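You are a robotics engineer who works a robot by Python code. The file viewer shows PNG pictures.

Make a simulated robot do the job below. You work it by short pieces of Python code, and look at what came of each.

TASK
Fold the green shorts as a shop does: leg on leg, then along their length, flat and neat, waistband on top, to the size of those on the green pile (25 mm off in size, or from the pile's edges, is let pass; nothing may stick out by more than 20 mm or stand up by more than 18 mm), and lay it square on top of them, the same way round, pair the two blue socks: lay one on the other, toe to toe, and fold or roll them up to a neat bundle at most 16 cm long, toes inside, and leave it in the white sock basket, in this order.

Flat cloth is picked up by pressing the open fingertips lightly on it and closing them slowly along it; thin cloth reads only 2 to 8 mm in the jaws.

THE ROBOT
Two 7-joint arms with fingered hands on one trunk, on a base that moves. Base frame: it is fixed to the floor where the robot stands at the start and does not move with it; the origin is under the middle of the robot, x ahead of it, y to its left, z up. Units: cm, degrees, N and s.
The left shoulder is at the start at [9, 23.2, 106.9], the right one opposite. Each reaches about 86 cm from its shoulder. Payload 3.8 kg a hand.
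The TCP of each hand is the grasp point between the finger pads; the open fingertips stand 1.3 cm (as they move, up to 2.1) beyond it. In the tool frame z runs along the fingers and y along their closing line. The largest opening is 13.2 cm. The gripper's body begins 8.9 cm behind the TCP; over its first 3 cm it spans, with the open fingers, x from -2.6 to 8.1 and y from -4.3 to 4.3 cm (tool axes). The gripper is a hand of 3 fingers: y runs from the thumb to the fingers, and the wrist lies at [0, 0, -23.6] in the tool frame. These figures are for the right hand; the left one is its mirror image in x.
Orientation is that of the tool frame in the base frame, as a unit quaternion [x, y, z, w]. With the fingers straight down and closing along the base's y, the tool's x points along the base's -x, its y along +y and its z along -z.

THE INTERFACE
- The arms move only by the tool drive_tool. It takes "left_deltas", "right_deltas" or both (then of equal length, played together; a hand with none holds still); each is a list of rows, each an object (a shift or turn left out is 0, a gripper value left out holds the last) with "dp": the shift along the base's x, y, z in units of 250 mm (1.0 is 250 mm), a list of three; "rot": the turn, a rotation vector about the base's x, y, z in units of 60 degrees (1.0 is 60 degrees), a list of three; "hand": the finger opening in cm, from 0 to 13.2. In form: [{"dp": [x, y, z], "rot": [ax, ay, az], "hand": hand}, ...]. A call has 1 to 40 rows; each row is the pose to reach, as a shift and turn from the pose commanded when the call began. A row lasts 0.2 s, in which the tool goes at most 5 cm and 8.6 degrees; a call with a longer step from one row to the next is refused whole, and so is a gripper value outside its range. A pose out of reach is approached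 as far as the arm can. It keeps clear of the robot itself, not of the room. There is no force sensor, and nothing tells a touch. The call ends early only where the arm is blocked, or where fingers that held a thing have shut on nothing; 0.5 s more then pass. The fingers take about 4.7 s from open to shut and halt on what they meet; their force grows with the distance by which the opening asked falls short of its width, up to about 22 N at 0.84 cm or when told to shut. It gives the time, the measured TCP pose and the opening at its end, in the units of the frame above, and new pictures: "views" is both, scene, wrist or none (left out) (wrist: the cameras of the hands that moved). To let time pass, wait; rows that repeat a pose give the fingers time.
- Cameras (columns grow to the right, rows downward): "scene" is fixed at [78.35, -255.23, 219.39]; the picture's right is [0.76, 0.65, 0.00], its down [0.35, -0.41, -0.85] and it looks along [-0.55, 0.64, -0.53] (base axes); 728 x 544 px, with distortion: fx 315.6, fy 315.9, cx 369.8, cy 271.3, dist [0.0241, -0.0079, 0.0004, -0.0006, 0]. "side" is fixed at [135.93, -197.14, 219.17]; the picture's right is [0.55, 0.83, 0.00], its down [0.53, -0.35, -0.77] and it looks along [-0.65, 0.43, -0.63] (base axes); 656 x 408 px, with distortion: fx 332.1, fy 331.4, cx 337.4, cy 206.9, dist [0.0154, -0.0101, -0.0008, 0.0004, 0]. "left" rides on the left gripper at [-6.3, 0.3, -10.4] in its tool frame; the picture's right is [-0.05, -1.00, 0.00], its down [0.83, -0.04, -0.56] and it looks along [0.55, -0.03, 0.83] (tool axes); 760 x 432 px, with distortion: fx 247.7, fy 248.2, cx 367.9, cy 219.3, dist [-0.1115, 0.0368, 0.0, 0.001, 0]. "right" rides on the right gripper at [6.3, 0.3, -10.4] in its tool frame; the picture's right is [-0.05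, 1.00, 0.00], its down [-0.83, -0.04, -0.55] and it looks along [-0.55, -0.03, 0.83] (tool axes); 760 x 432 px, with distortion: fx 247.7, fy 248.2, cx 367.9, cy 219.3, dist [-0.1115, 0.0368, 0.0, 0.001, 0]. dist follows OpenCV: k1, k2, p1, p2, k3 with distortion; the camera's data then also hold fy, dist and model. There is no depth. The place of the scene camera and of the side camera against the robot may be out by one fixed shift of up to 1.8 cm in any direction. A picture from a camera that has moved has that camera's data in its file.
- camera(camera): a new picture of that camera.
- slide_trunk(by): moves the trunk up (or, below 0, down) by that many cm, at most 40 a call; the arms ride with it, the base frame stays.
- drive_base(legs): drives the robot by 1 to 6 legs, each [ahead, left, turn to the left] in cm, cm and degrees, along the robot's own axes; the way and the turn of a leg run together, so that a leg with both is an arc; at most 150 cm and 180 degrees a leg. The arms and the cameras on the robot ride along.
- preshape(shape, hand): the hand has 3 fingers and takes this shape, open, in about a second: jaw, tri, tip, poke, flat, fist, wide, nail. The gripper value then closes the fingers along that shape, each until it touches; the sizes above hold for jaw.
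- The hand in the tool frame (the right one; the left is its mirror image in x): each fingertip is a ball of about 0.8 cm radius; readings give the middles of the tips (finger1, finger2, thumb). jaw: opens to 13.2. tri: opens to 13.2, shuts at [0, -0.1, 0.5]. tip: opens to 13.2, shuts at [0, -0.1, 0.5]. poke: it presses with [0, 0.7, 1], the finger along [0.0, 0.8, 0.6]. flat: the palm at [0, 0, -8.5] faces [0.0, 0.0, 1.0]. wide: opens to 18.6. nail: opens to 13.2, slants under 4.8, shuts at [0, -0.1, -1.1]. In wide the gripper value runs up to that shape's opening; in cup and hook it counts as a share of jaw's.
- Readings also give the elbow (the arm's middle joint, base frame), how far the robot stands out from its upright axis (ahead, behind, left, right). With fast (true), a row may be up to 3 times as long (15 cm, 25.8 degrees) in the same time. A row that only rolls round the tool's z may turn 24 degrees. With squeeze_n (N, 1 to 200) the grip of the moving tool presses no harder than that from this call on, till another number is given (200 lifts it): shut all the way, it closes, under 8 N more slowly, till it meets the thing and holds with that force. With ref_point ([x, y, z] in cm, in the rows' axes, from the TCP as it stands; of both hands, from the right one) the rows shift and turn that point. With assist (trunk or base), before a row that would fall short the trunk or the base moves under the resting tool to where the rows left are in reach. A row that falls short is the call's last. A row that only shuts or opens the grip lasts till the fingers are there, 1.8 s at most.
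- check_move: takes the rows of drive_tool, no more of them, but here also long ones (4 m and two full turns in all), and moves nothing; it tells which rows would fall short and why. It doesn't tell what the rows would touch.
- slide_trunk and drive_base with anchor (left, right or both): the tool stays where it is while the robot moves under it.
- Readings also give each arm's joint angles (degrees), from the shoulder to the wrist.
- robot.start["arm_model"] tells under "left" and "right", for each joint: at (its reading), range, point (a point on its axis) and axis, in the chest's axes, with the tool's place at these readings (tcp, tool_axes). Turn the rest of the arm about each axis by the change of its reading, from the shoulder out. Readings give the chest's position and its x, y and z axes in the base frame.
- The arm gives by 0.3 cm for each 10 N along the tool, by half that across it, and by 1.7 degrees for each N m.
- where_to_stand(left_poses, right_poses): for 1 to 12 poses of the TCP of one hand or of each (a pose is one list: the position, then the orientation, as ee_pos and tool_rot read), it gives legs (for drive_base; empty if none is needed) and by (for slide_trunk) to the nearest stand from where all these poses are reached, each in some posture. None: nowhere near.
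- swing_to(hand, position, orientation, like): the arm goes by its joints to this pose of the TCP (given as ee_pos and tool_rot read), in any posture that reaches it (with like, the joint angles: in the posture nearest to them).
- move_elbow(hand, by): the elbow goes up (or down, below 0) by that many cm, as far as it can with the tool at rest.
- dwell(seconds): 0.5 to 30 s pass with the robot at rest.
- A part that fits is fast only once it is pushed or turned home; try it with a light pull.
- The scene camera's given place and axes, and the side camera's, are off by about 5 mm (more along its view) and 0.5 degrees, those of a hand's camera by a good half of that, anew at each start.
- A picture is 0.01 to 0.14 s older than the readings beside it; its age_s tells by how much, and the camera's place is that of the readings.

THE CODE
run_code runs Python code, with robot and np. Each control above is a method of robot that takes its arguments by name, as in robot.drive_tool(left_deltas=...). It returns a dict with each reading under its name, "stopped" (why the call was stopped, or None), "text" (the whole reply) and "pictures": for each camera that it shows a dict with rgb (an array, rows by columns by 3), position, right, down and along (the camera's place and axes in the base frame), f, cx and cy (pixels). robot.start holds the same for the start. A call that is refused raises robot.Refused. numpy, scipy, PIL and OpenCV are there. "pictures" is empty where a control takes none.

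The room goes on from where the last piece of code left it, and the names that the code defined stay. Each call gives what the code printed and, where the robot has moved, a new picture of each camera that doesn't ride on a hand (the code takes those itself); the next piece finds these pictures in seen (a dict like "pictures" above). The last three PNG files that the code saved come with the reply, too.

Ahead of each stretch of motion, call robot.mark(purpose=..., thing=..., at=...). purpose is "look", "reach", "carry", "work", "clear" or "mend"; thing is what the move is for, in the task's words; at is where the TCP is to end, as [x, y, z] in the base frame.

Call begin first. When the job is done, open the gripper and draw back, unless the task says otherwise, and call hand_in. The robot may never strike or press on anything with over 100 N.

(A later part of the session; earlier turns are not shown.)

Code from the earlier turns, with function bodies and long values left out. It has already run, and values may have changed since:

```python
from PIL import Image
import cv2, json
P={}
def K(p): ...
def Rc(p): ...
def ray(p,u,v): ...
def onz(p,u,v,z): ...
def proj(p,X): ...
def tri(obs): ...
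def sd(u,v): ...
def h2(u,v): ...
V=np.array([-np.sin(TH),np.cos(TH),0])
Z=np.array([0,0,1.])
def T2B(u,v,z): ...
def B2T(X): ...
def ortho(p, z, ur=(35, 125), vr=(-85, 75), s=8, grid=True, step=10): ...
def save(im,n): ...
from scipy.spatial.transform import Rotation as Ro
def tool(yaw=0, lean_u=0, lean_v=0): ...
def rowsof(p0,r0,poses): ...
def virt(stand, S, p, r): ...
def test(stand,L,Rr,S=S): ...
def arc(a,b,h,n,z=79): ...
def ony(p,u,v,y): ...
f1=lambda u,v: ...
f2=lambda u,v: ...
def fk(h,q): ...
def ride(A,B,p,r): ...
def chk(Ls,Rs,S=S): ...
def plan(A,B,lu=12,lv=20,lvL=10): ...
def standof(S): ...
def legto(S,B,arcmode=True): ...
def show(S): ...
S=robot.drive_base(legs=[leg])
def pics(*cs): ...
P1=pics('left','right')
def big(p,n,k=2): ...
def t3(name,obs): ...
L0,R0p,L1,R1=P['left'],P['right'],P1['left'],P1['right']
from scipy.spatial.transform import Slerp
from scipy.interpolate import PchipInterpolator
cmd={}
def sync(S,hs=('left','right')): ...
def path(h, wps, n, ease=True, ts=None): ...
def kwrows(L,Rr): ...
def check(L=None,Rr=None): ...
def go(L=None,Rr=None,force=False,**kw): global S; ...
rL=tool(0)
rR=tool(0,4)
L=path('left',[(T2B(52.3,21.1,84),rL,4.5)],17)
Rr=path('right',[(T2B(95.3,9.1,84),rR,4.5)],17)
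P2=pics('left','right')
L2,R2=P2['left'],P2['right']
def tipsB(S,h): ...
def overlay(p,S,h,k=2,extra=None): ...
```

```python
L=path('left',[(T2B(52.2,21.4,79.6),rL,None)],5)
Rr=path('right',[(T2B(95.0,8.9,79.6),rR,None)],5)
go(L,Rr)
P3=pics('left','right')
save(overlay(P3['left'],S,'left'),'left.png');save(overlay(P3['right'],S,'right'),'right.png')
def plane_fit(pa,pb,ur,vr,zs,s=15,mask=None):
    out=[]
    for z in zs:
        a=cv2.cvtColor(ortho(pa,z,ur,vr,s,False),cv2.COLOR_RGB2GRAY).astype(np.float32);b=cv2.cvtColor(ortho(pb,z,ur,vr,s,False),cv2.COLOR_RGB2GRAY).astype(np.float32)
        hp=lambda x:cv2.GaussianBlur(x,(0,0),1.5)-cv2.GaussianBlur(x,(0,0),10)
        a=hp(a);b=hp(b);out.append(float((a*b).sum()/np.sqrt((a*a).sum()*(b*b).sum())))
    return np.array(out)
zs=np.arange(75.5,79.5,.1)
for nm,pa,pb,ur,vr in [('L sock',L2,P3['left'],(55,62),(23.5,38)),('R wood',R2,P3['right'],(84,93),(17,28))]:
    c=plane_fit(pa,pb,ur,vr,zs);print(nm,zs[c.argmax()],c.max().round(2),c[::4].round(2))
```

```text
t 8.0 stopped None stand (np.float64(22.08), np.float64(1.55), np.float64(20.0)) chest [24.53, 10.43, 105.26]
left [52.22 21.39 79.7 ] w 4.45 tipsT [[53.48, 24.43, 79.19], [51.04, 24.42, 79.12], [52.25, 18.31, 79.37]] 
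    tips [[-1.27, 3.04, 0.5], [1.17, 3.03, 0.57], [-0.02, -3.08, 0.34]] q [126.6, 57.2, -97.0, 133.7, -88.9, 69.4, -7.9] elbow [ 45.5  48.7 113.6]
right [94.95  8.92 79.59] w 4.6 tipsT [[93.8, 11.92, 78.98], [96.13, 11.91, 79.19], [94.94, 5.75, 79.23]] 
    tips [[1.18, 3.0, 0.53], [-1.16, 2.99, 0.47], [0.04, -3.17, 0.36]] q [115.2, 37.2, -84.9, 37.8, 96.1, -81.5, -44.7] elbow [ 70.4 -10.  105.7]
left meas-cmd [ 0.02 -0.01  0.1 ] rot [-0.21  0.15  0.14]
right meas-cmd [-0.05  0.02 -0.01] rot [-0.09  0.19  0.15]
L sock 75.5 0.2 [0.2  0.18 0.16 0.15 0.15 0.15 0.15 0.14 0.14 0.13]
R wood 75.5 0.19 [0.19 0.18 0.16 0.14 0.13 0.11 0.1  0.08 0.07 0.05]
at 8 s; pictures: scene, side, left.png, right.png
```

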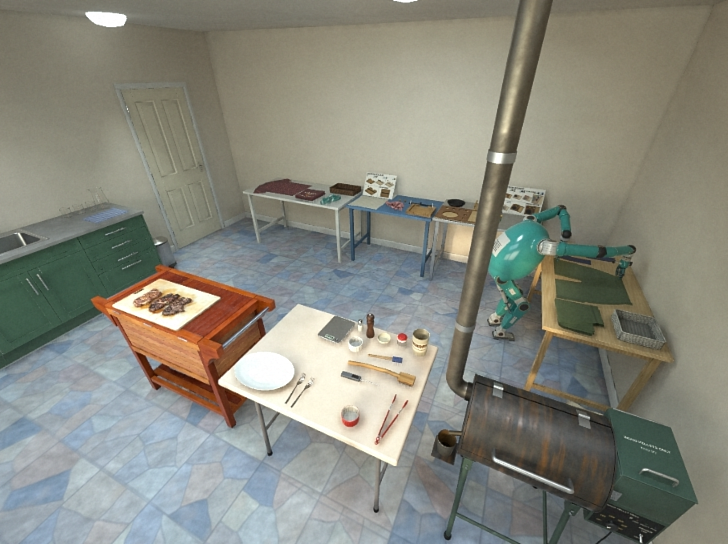

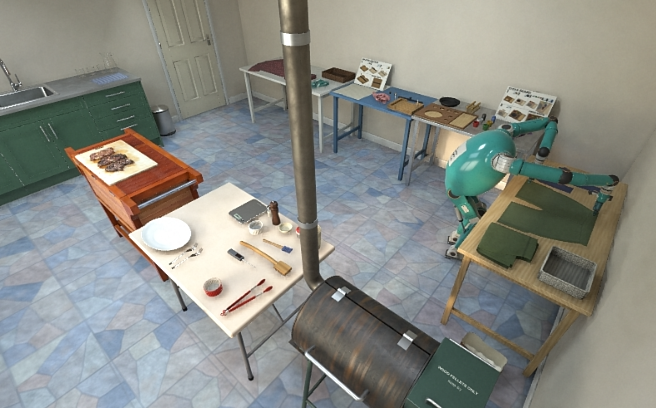

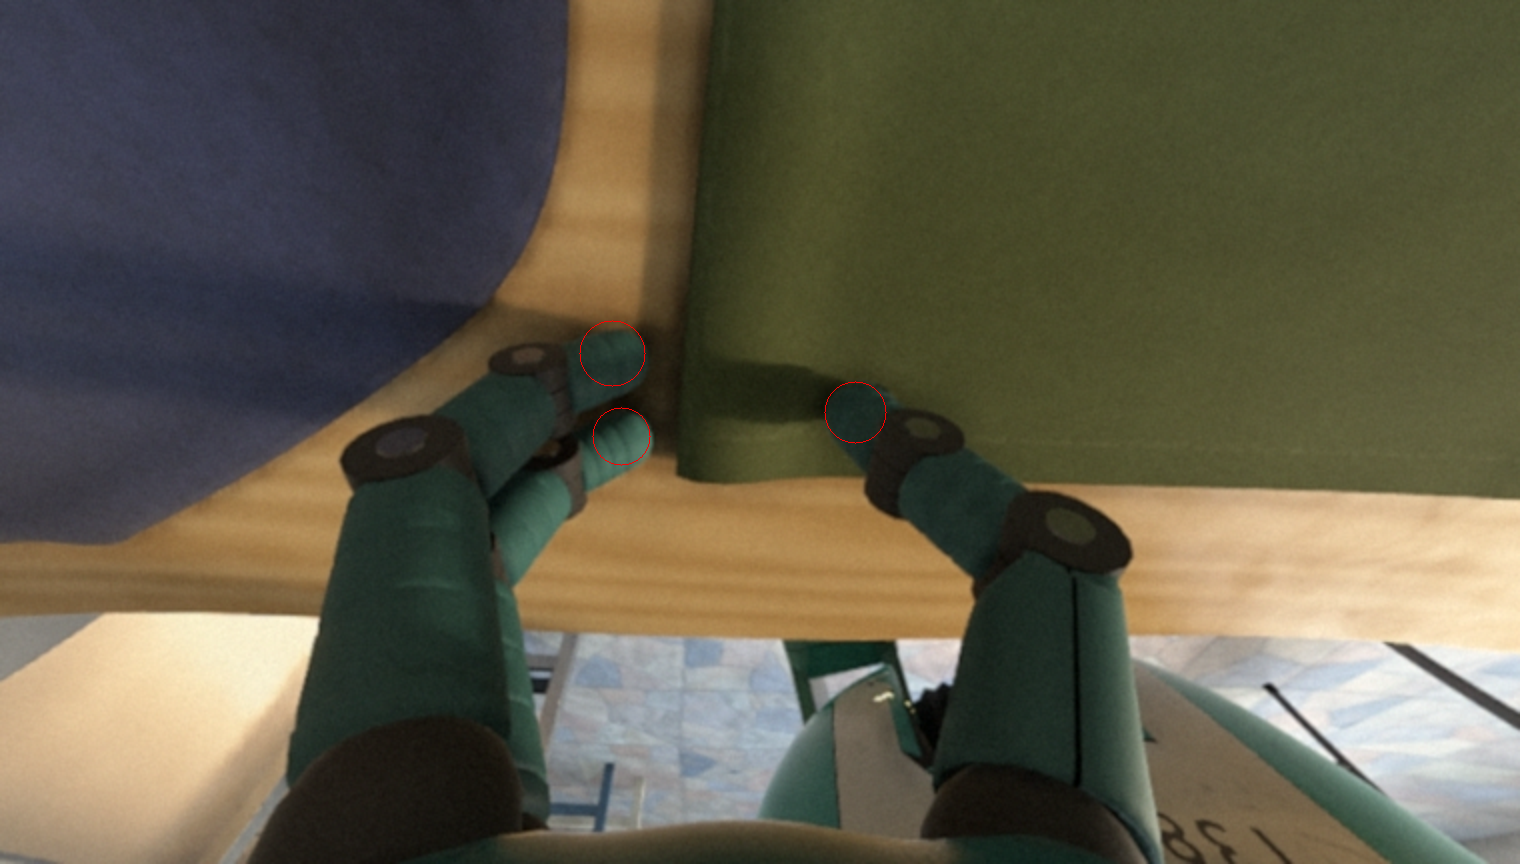

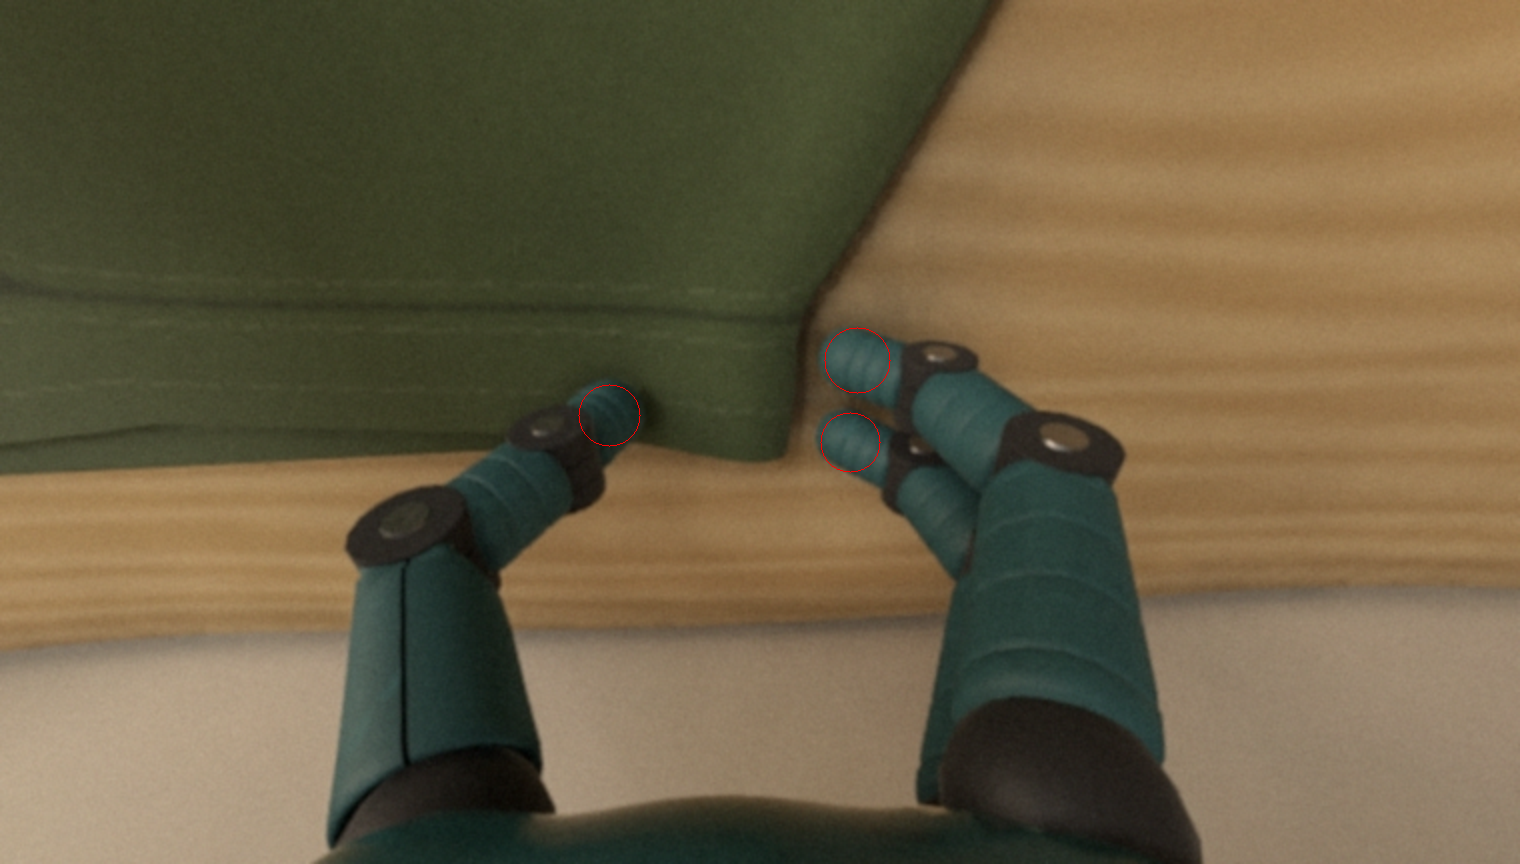

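```python
L3,R3=P3['left'],P3['right']
def edge_row(p,col,r0,r1):
    g=p['rgb'][r0:r1,col-6:col+7].astype(float).mean(1);s=g[:,0]-g[:,2];d=np.abs(np.diff(s));i=d.argmax()
    w=d[max(i-2,0):i+3];return r0+.5+(w*np.arange(max(i-2,0),max(i-2,0)+len(w))).sum()/w.sum()
for nm,pa,pb,col,ra,rb in [('left',L2,L3,350,(270,290),(308,330)),('left',L2,L3,620,(270,295),(308,335)),('right',R2,R3,360,(266,286),(304,324))]:
    a=edge_row(pa,col,*ra);b=edge_row(pb,col,*rb)
    print(nm,a,b,[(z,round(B2T(onz(pa,col,a,z))[0],2),round(B2T(onz(pb,col,b,z))[0],2)) for z in (76,76.5,77,77.5,78,78.5)])
t3('sock heel',[(L2,225,468),(L3,128,543)])
t3('hem corner',[(L2,681,403),(L3,677,475)])
t3('waist seam',[(R2,777,258),(R3,803,320)])
t3('waist junction',[(R2,172,240),(R3,15,288)])
def outline(p,cols,z):
    return None
save(np.hstack([ortho(L2,77.5,(46,62),(15,45),24,step=5),ortho(L3,77.5,(46,62),(15,45),24,step=5)]),'left.png')
```

```text
left 279.31827016520896 318.35645604395603 [(76, np.float64(38.35), np.float64(37.47)), (76.5, np.float64(38.9), np.float64(38.21)), (77, np.float64(39.45), np.float64(38.95)), (77.5, np.float64(40.0), np.float64(39.69)), (78, np.float64(40.54), np.float64(40.43)), (78.5, np.float64(41.09), np.float64(41.17))]
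left 282.37631578947367 317.61568938193346 [(76, np.float64(38.7), np.float64(37.83)), (76.5, np.float64(39.23), np.float64(38.56)), (77, np.float64(39.77), np.float64(39.28)), (77.5, np.float64(40.31), np.float64(40.01)), (78, np.float64(40.85), np.float64(40.74)), (78.5, np.float64(41.39), np.float64(41.47))]
right 274.4894736842105 311.67977528089887 [(76, np.float64(109.58), np.float64(109.69)), (76.5, np.float64(108.99), np.float64(108.88)), (77, np.float64(108.39), np.float64(108.08)), (77.5, np.float64(107.8), np.float64(107.27)), (78, np.float64(107.2), np.float64(106.47)), (78.5, np.float64(106.61), np.float64(105.66))]
sock heel [45.04 43.38 78.42] [0.13, 0.13]
hem corner [49.71 22.92 79.  ] [0.0, 0.0]
waist seam [93.42 10.71 77.49] [0.06, 0.06]
waist junction [ 91.58 -10.67  76.76] [0.02, 0.02]
at 8 s; pictures: left.png
```

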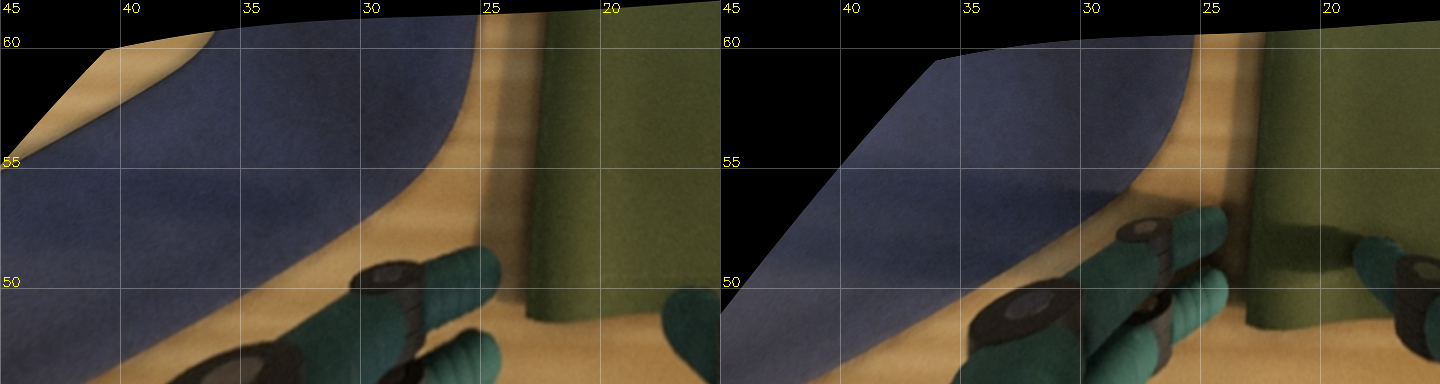

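```python
def dn(dl,dr,n=2):
    L=path('left',[(cmd['left'][0]+Z*dl,cmd['left'][1],None)],n) if dl else None
    Rr=path('right',[(cmd['right'][0]+Z*dr,cmd['right'][1],None)],n) if dr else None
    return go(L,Rr)
dn(-0.45,-1.1,3)
P4=pics('left','right')
save(np.vstack([overlay(P4['left'],S,'left')[200:620,300:1200],overlay(P4['right'],S,'right')[200:620,300:1200]]),'both.png')
```

```text
t 9.1 stopped None stand (np.float64(22.08), np.float64(1.55), np.float64(20.0)) chest [24.43, 10.39, 105.25]
left [52.22 21.37 79.67] w 4.48 tipsT [[53.39, 24.42, 79.17], [51.05, 24.36, 79.14], [52.25, 18.29, 79.34]] 
    tips [[-1.18, 3.04, 0.5], [1.16, 2.99, 0.52], [-0.02, -3.08, 0.34]] q [126.5, 57.1, -96.9, 133.6, -89.2, 69.4, -7.8] elbow [ 45.5  48.7 113.6]
right [94.97  8.87 79.01] w 4.6 tipsT [[93.82, 11.87, 78.38], [96.15, 11.86, 78.6], [94.99, 5.83, 78.62]] 
    tips [[1.18, 3.0, 0.53], [-1.16, 2.99, 0.47], [0.01, -3.04, 0.41]] q [114.6, 36.7, -84.8, 37.2, 95.7, -81.1, -44.9] elbow [ 70.4  -9.9 105.3]
left meas-cmd [ 0.02 -0.03  0.52] rot [-0.13 -0.1   0.14]
right meas-cmd [-0.03 -0.03  0.51] rot [-0.33  0.11  0.14]
at 9 s; pictures: scene, side, both.png
```

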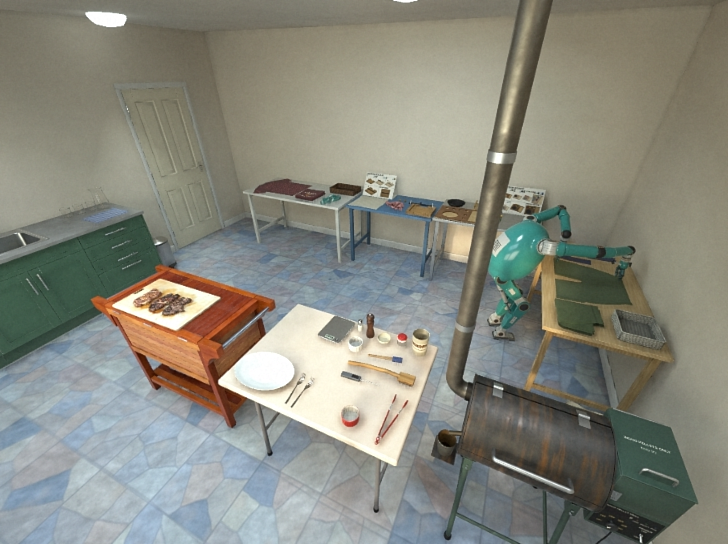

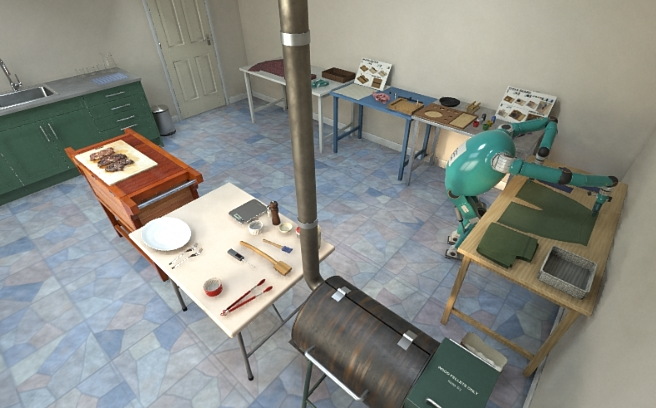

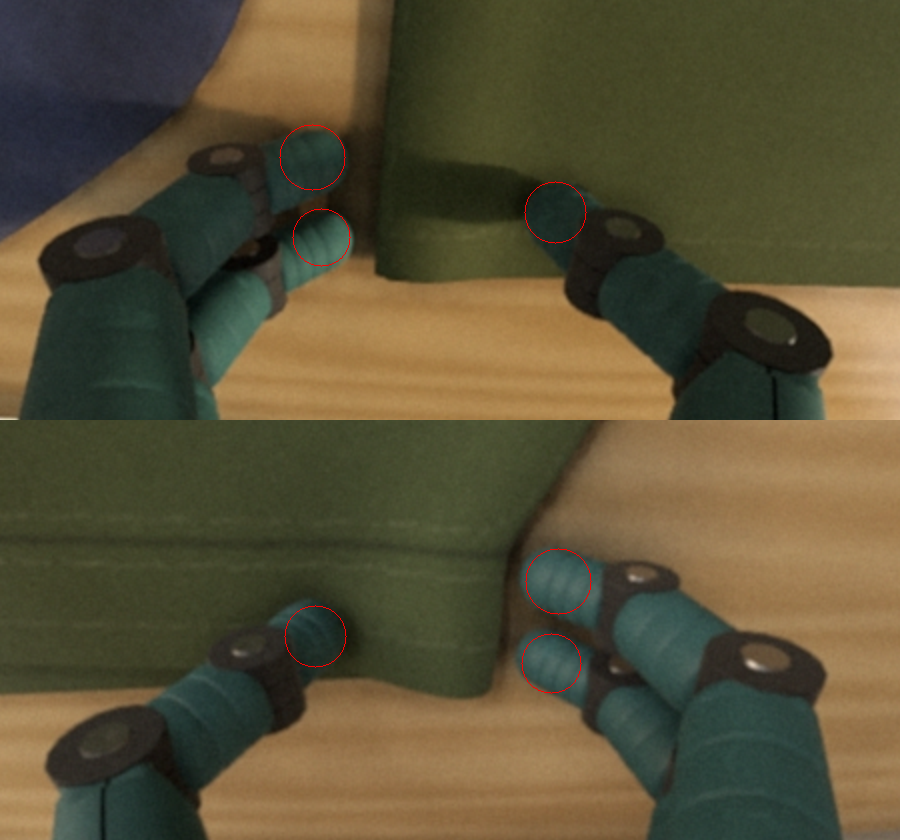

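```python
def pinch(h,shift,dz0,n=10,extra=3,dz1=0.0,w1=0.0):
    p0,r,w0=cmd[h];out=[]
    for k in range(1,n+1):
        t=k/n
        out.append((p0+shift*t+Z*(dz0*min(1,2/n*0+k/2)+dz1*t),r,w0+(w1-w0)*t))
    out+=[(out[-1][0],r,None)]*extra
    return out
robot.mark(purpose='reach',thing='green shorts',at=(cmd['left'][0]-1.9*V).tolist())
go(pinch('left',-1.9*V,0.25,n=11,extra=2),pinch('right',-1.9*V,0.25,n=11,extra=2))
P5=pics('left','right')
save(np.vstack([overlay(P5['left'],S,'left')[100:620,200:1300],overlay(P5['right'],S,'right')[100:620,200:1300]]),'both.png')
```

```text
t 11.9 stopped None stand (np.float64(22.08), np.float64(1.55), np.float64(20.0)) chest [24.53, 10.43, 105.23]
left [52.18 19.58 79.5 ] w 1.1 tipsT [[53.45, 20.5, 79.17], [51.0, 20.51, 79.24], [52.12, 18.98, 79.54]] 
    tips [[-1.27, 0.92, 0.33], [1.18, 0.93, 0.26], [0.06, -0.6, -0.04]] q [126.6, 53.4, -96.2, 132.9, -89.2, 69.7, -4.8] elbow [ 46.9  47.2 113.3]
right [94.98  7.02 78.89] w 0.91 tipsT [[93.85, 8.03, 78.41], [96.28, 7.89, 78.63], [94.96, 6.41, 78.82]] 
    tips [[1.16, 1.01, 0.4], [-1.28, 0.86, 0.35], [0.03, -0.61, 0.07]] q [113.7, 41.1, -84.3, 43.1, 95.3, -80.7, -43.5] elbow [ 70.9 -12.3 105.5]
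left meas-cmd [-0.02  0.08  0.1 ] rot [-0.11  0.02  0.14]
right meas-cmd [-0.02  0.02  0.14] rot [0.03 0.17 0.16]
at 12 s; pictures: scene, side, both.png
```

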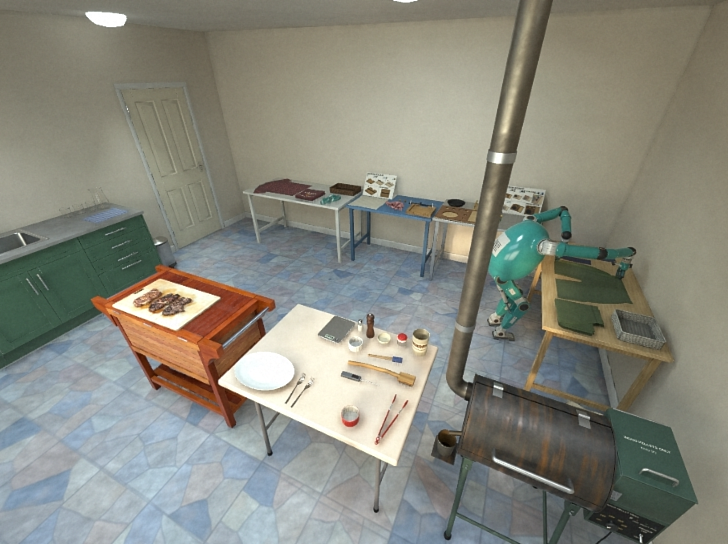

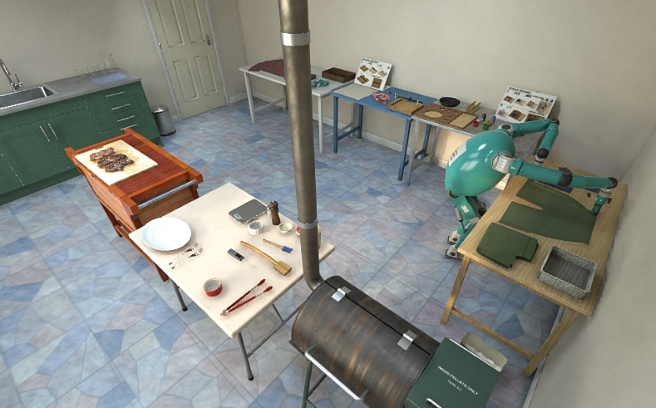

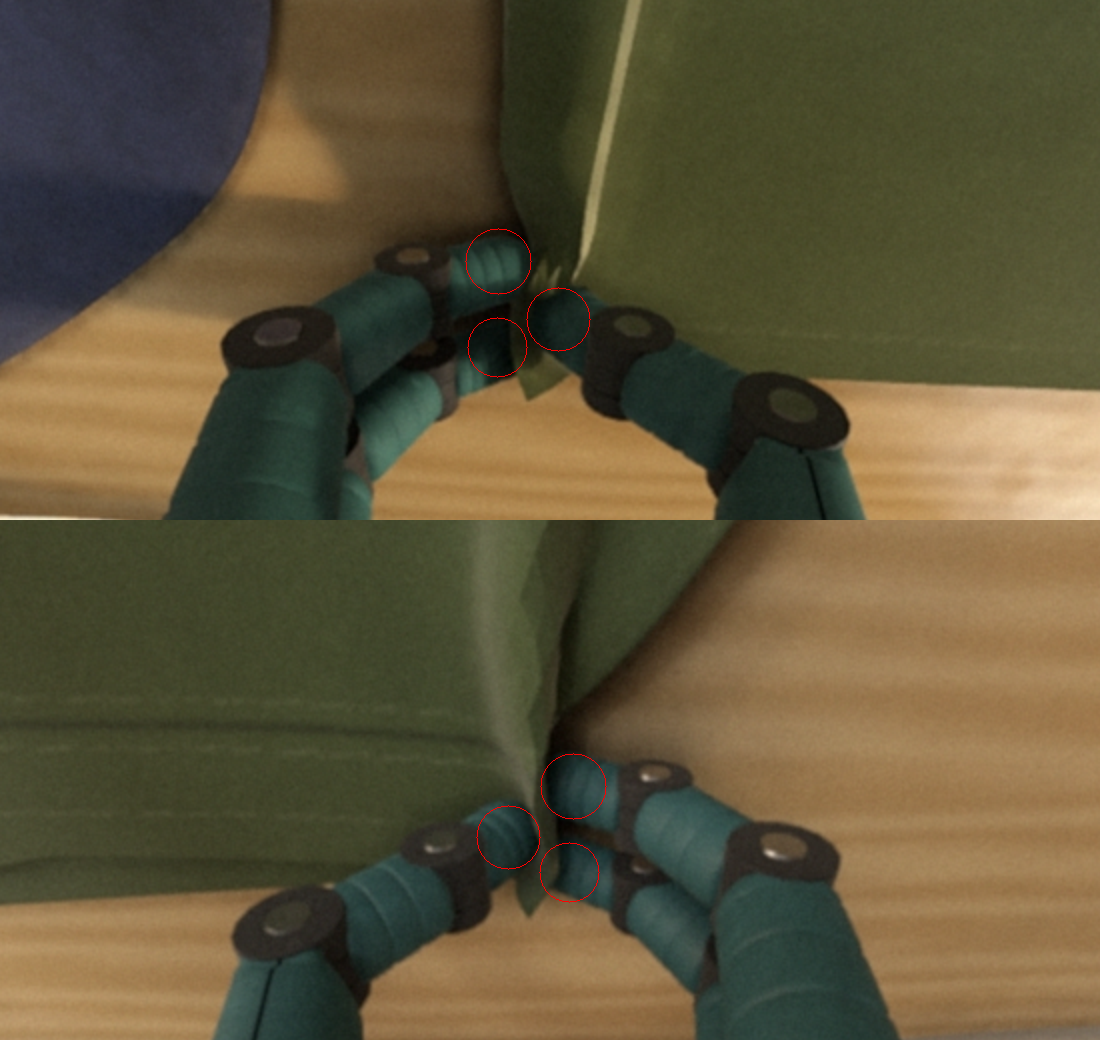

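```python
A=standof(S);B=(22,-38.5,34)
pL=(T2B(53.3,6.5,99),tool(-7));pR=(T2B(96,1.6,90),tool(-7,9))
qL=ride(A,B,*pL);qR=ride(A,B,*pR);print(B2T(qL[0]),B2T(qR[0]))
L=path('left',[(T2B(52.6,15,89),tool(-3),None),(*pL,None)],10)
Rr=path('right',[(T2B(95.4,5.3,84),tool(-3,6),None),(*pR,None)],10)
Lv=[virt(B,S,T2B(52.3,-33,90),tool(3,0,5)),virt(B,S,T2B(52.2,-39,81),tool(0,0,10))]
Rv=[virt(B,S,T2B(95,-23.5,85),tool(3,7,10)),virt(B,S,T2B(95,-26.5,80.5),tool(0,5,20))]
print(check(L+Lv,Rr+Rv))
Lv=[virt(B,S,T2B(52.3,-33,90),tool(3,0,0)),virt(B,S,T2B(52.2,-39,81),tool(0,0,0))]
print(check(L+Lv,Rr+Rv))
robot.mark(purpose='work',thing='green shorts',at=T2B(52.2,-39,81).tolist())
go(L,Rr)
P6=pics('left','right');big(P6['left'],'left.png');big(P6['right'],'right.png')
def sidezoom(n='side.png',box=(440,130,656,330),k=5):
    p=robot.camera(camera='side')['pictures']['side'];Image.fromarray(p['rgb']).crop(box).resize(((box[2]-box[0])*k,(box[3]-box[1])*k),Image.BICUBIC).save(n);return p
sidezoom()
```

```text
[ 51.09511919 -26.14423457  99.        ] [ 93.71216399 -20.56861869  90.        ]
every row is in reach
every row is in reach
t 14.3 stopped None stand (np.float64(22.08), np.float64(1.55), np.float64(20.0)) chest [24.56, 10.42, 105.14]
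left [53.3   6.44 98.98] w 0.84 tipsT [[54.53, 7.09, 98.71], [52.24, 7.51, 98.72], [53.29, 5.82, 98.86]] 
    tips [[-1.14, 0.8, 0.26], [1.18, 0.93, 0.26], [-0.07, -0.61, 0.12]] q [147.5, 37.6, -76.5, 111.8, -58.8, 85.1, -11.1] elbow [ 48.8  36.2 123.5]
right [95.99  1.57 90.09] w 0.72 tipsT [[95.06, 2.56, 89.5], [97.36, 2.25, 89.98], [95.97, 1.02, 89.97]] 
    tips [[1.12, 0.86, 0.44], [-1.25, 0.83, 0.33], [-0.03, -0.55, 0.11]] q [122.1, 55.6, -83.9, 58.2, 94.8, -85.9, -33.7] elbow [ 70.7 -19.1 111.8]
left meas-cmd [-0.   -0.06 -0.02] rot [-0.31  0.18 -0.12]
right meas-cmd [-0.01 -0.03  0.09] rot [ 0.23 -0.06  0.15]
at 15 s; pictures: scene, side, left.png, right.png, side.png
```

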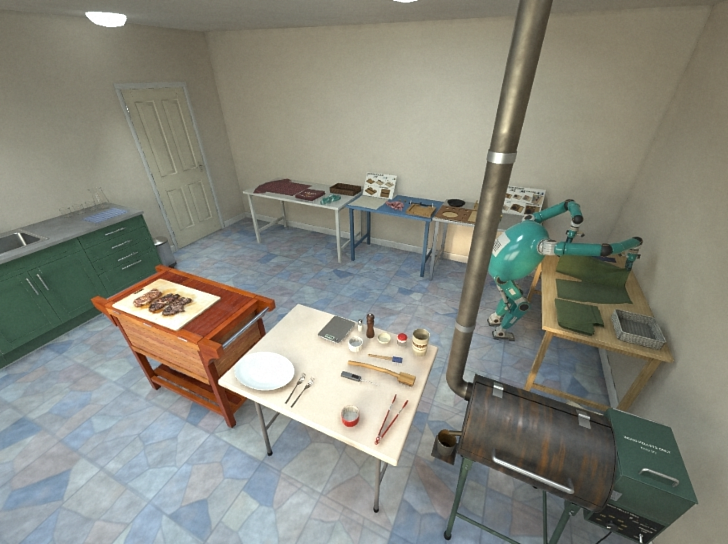

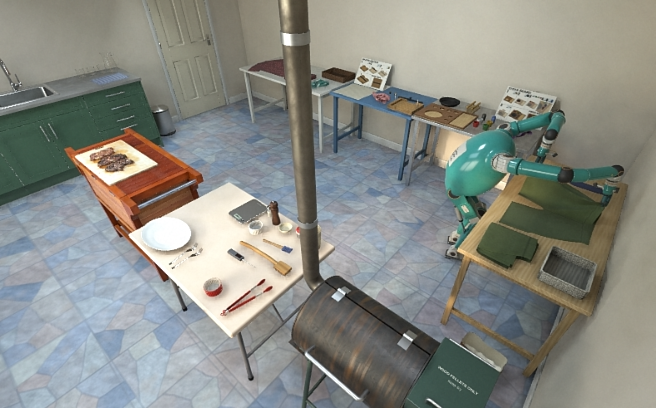

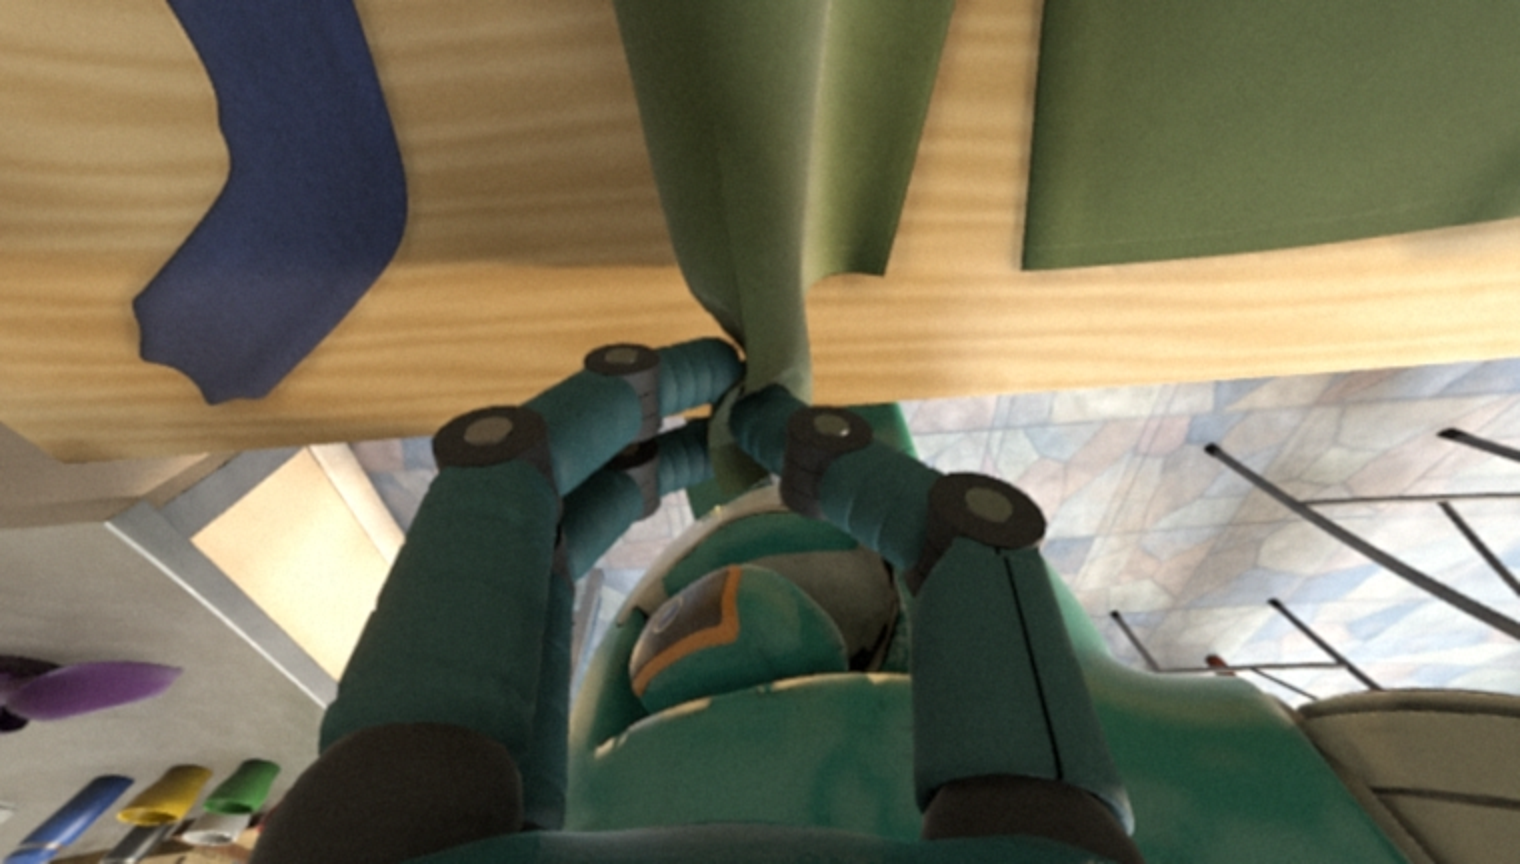

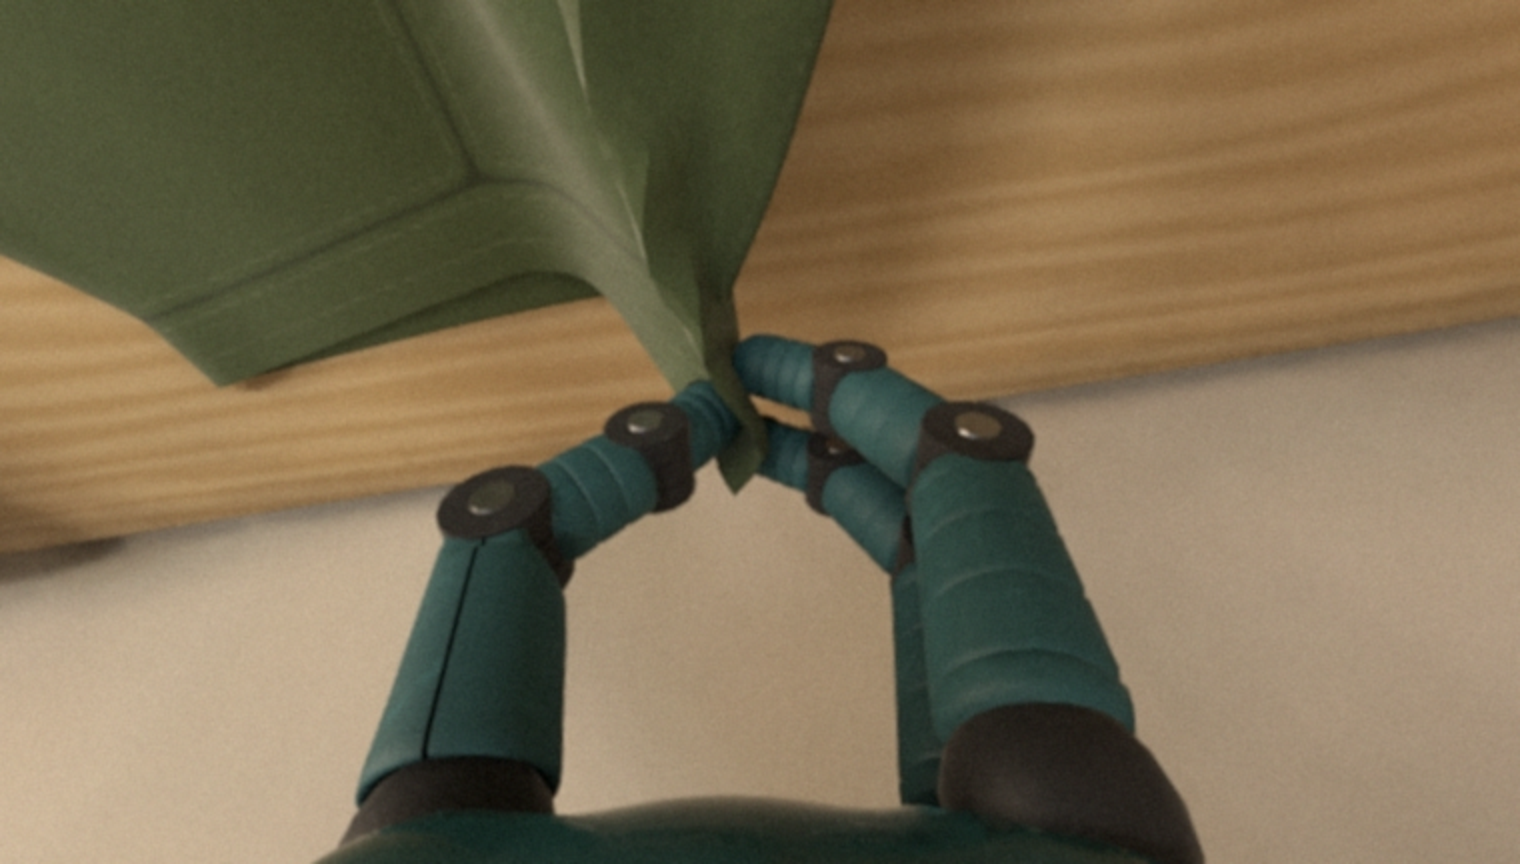

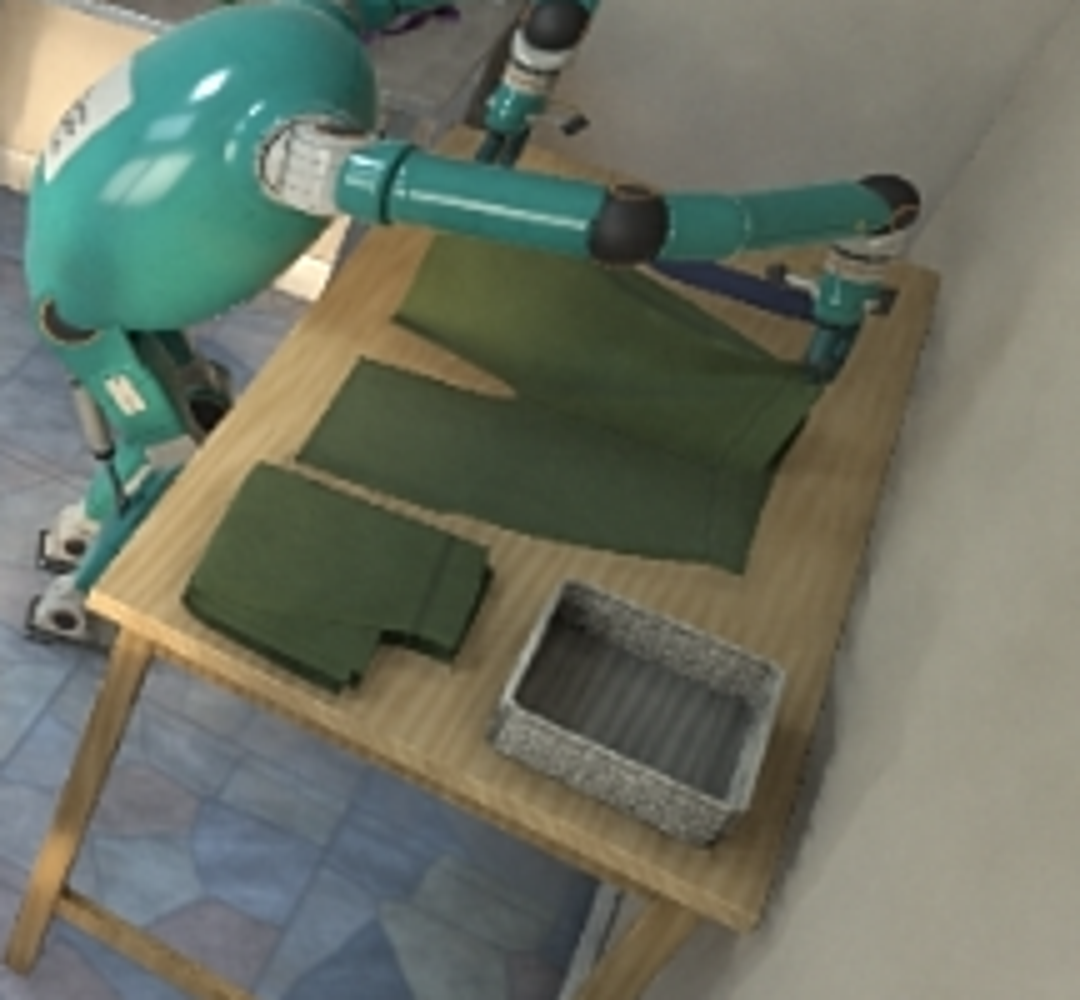

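```python
leg=legto(S,B);print(leg)
S=robot.drive_base(legs=[leg]);show(S)
def resync(S):
    for h in ('left','right'):
        cmd[h][0]=np.array(S[h+'_ee_pos'],float);cmd[h][1]=Ro.from_quat(S[h+'_tool_rot'])
resync(S)
P7=pics('left','right');big(P7['left'],'left.png');big(P7['right'],'right.png');sidezoom()
```

```text
[-18.304498583139736, -35.73936849077212, 14.0]
t 18.9 stopped None stand (np.float64(22.12), np.float64(-39.23), np.float64(33.8)) chest [35.2, -27.85, 105.12]
left [ 51.16 -26.93  98.94] w 0.76 tipsT [[52.29, -26.11, 98.75], [49.89, -26.28, 98.54], [51.3, -27.53, 98.82]] 
    tips [[-1.22, 0.69, 0.18], [1.18, 0.79, 0.41], [-0.07, -0.61, 0.12]] q [147.5, 37.4, -76.5, 111.6, -58.7, 85.4, -11.1] elbow [ 39.8   0.7 123.5]
right [ 93.81 -21.59  90.03] w 0.65 tipsT [[92.68, -20.85, 89.44], [94.95, -20.77, 89.97], [93.92, -22.13, 89.91]] 
    tips [[1.12, 0.86, 0.44], [-1.2, 0.67, 0.26], [-0.03, -0.55, 0.11]] q [122.1, 55.5, -83.9, 58.1, 94.8, -85.9, -33.7] elbow [ 74.1 -47.7 111.8]
at 19 s; pictures: scene, side, left.png, right.png, side.png
```

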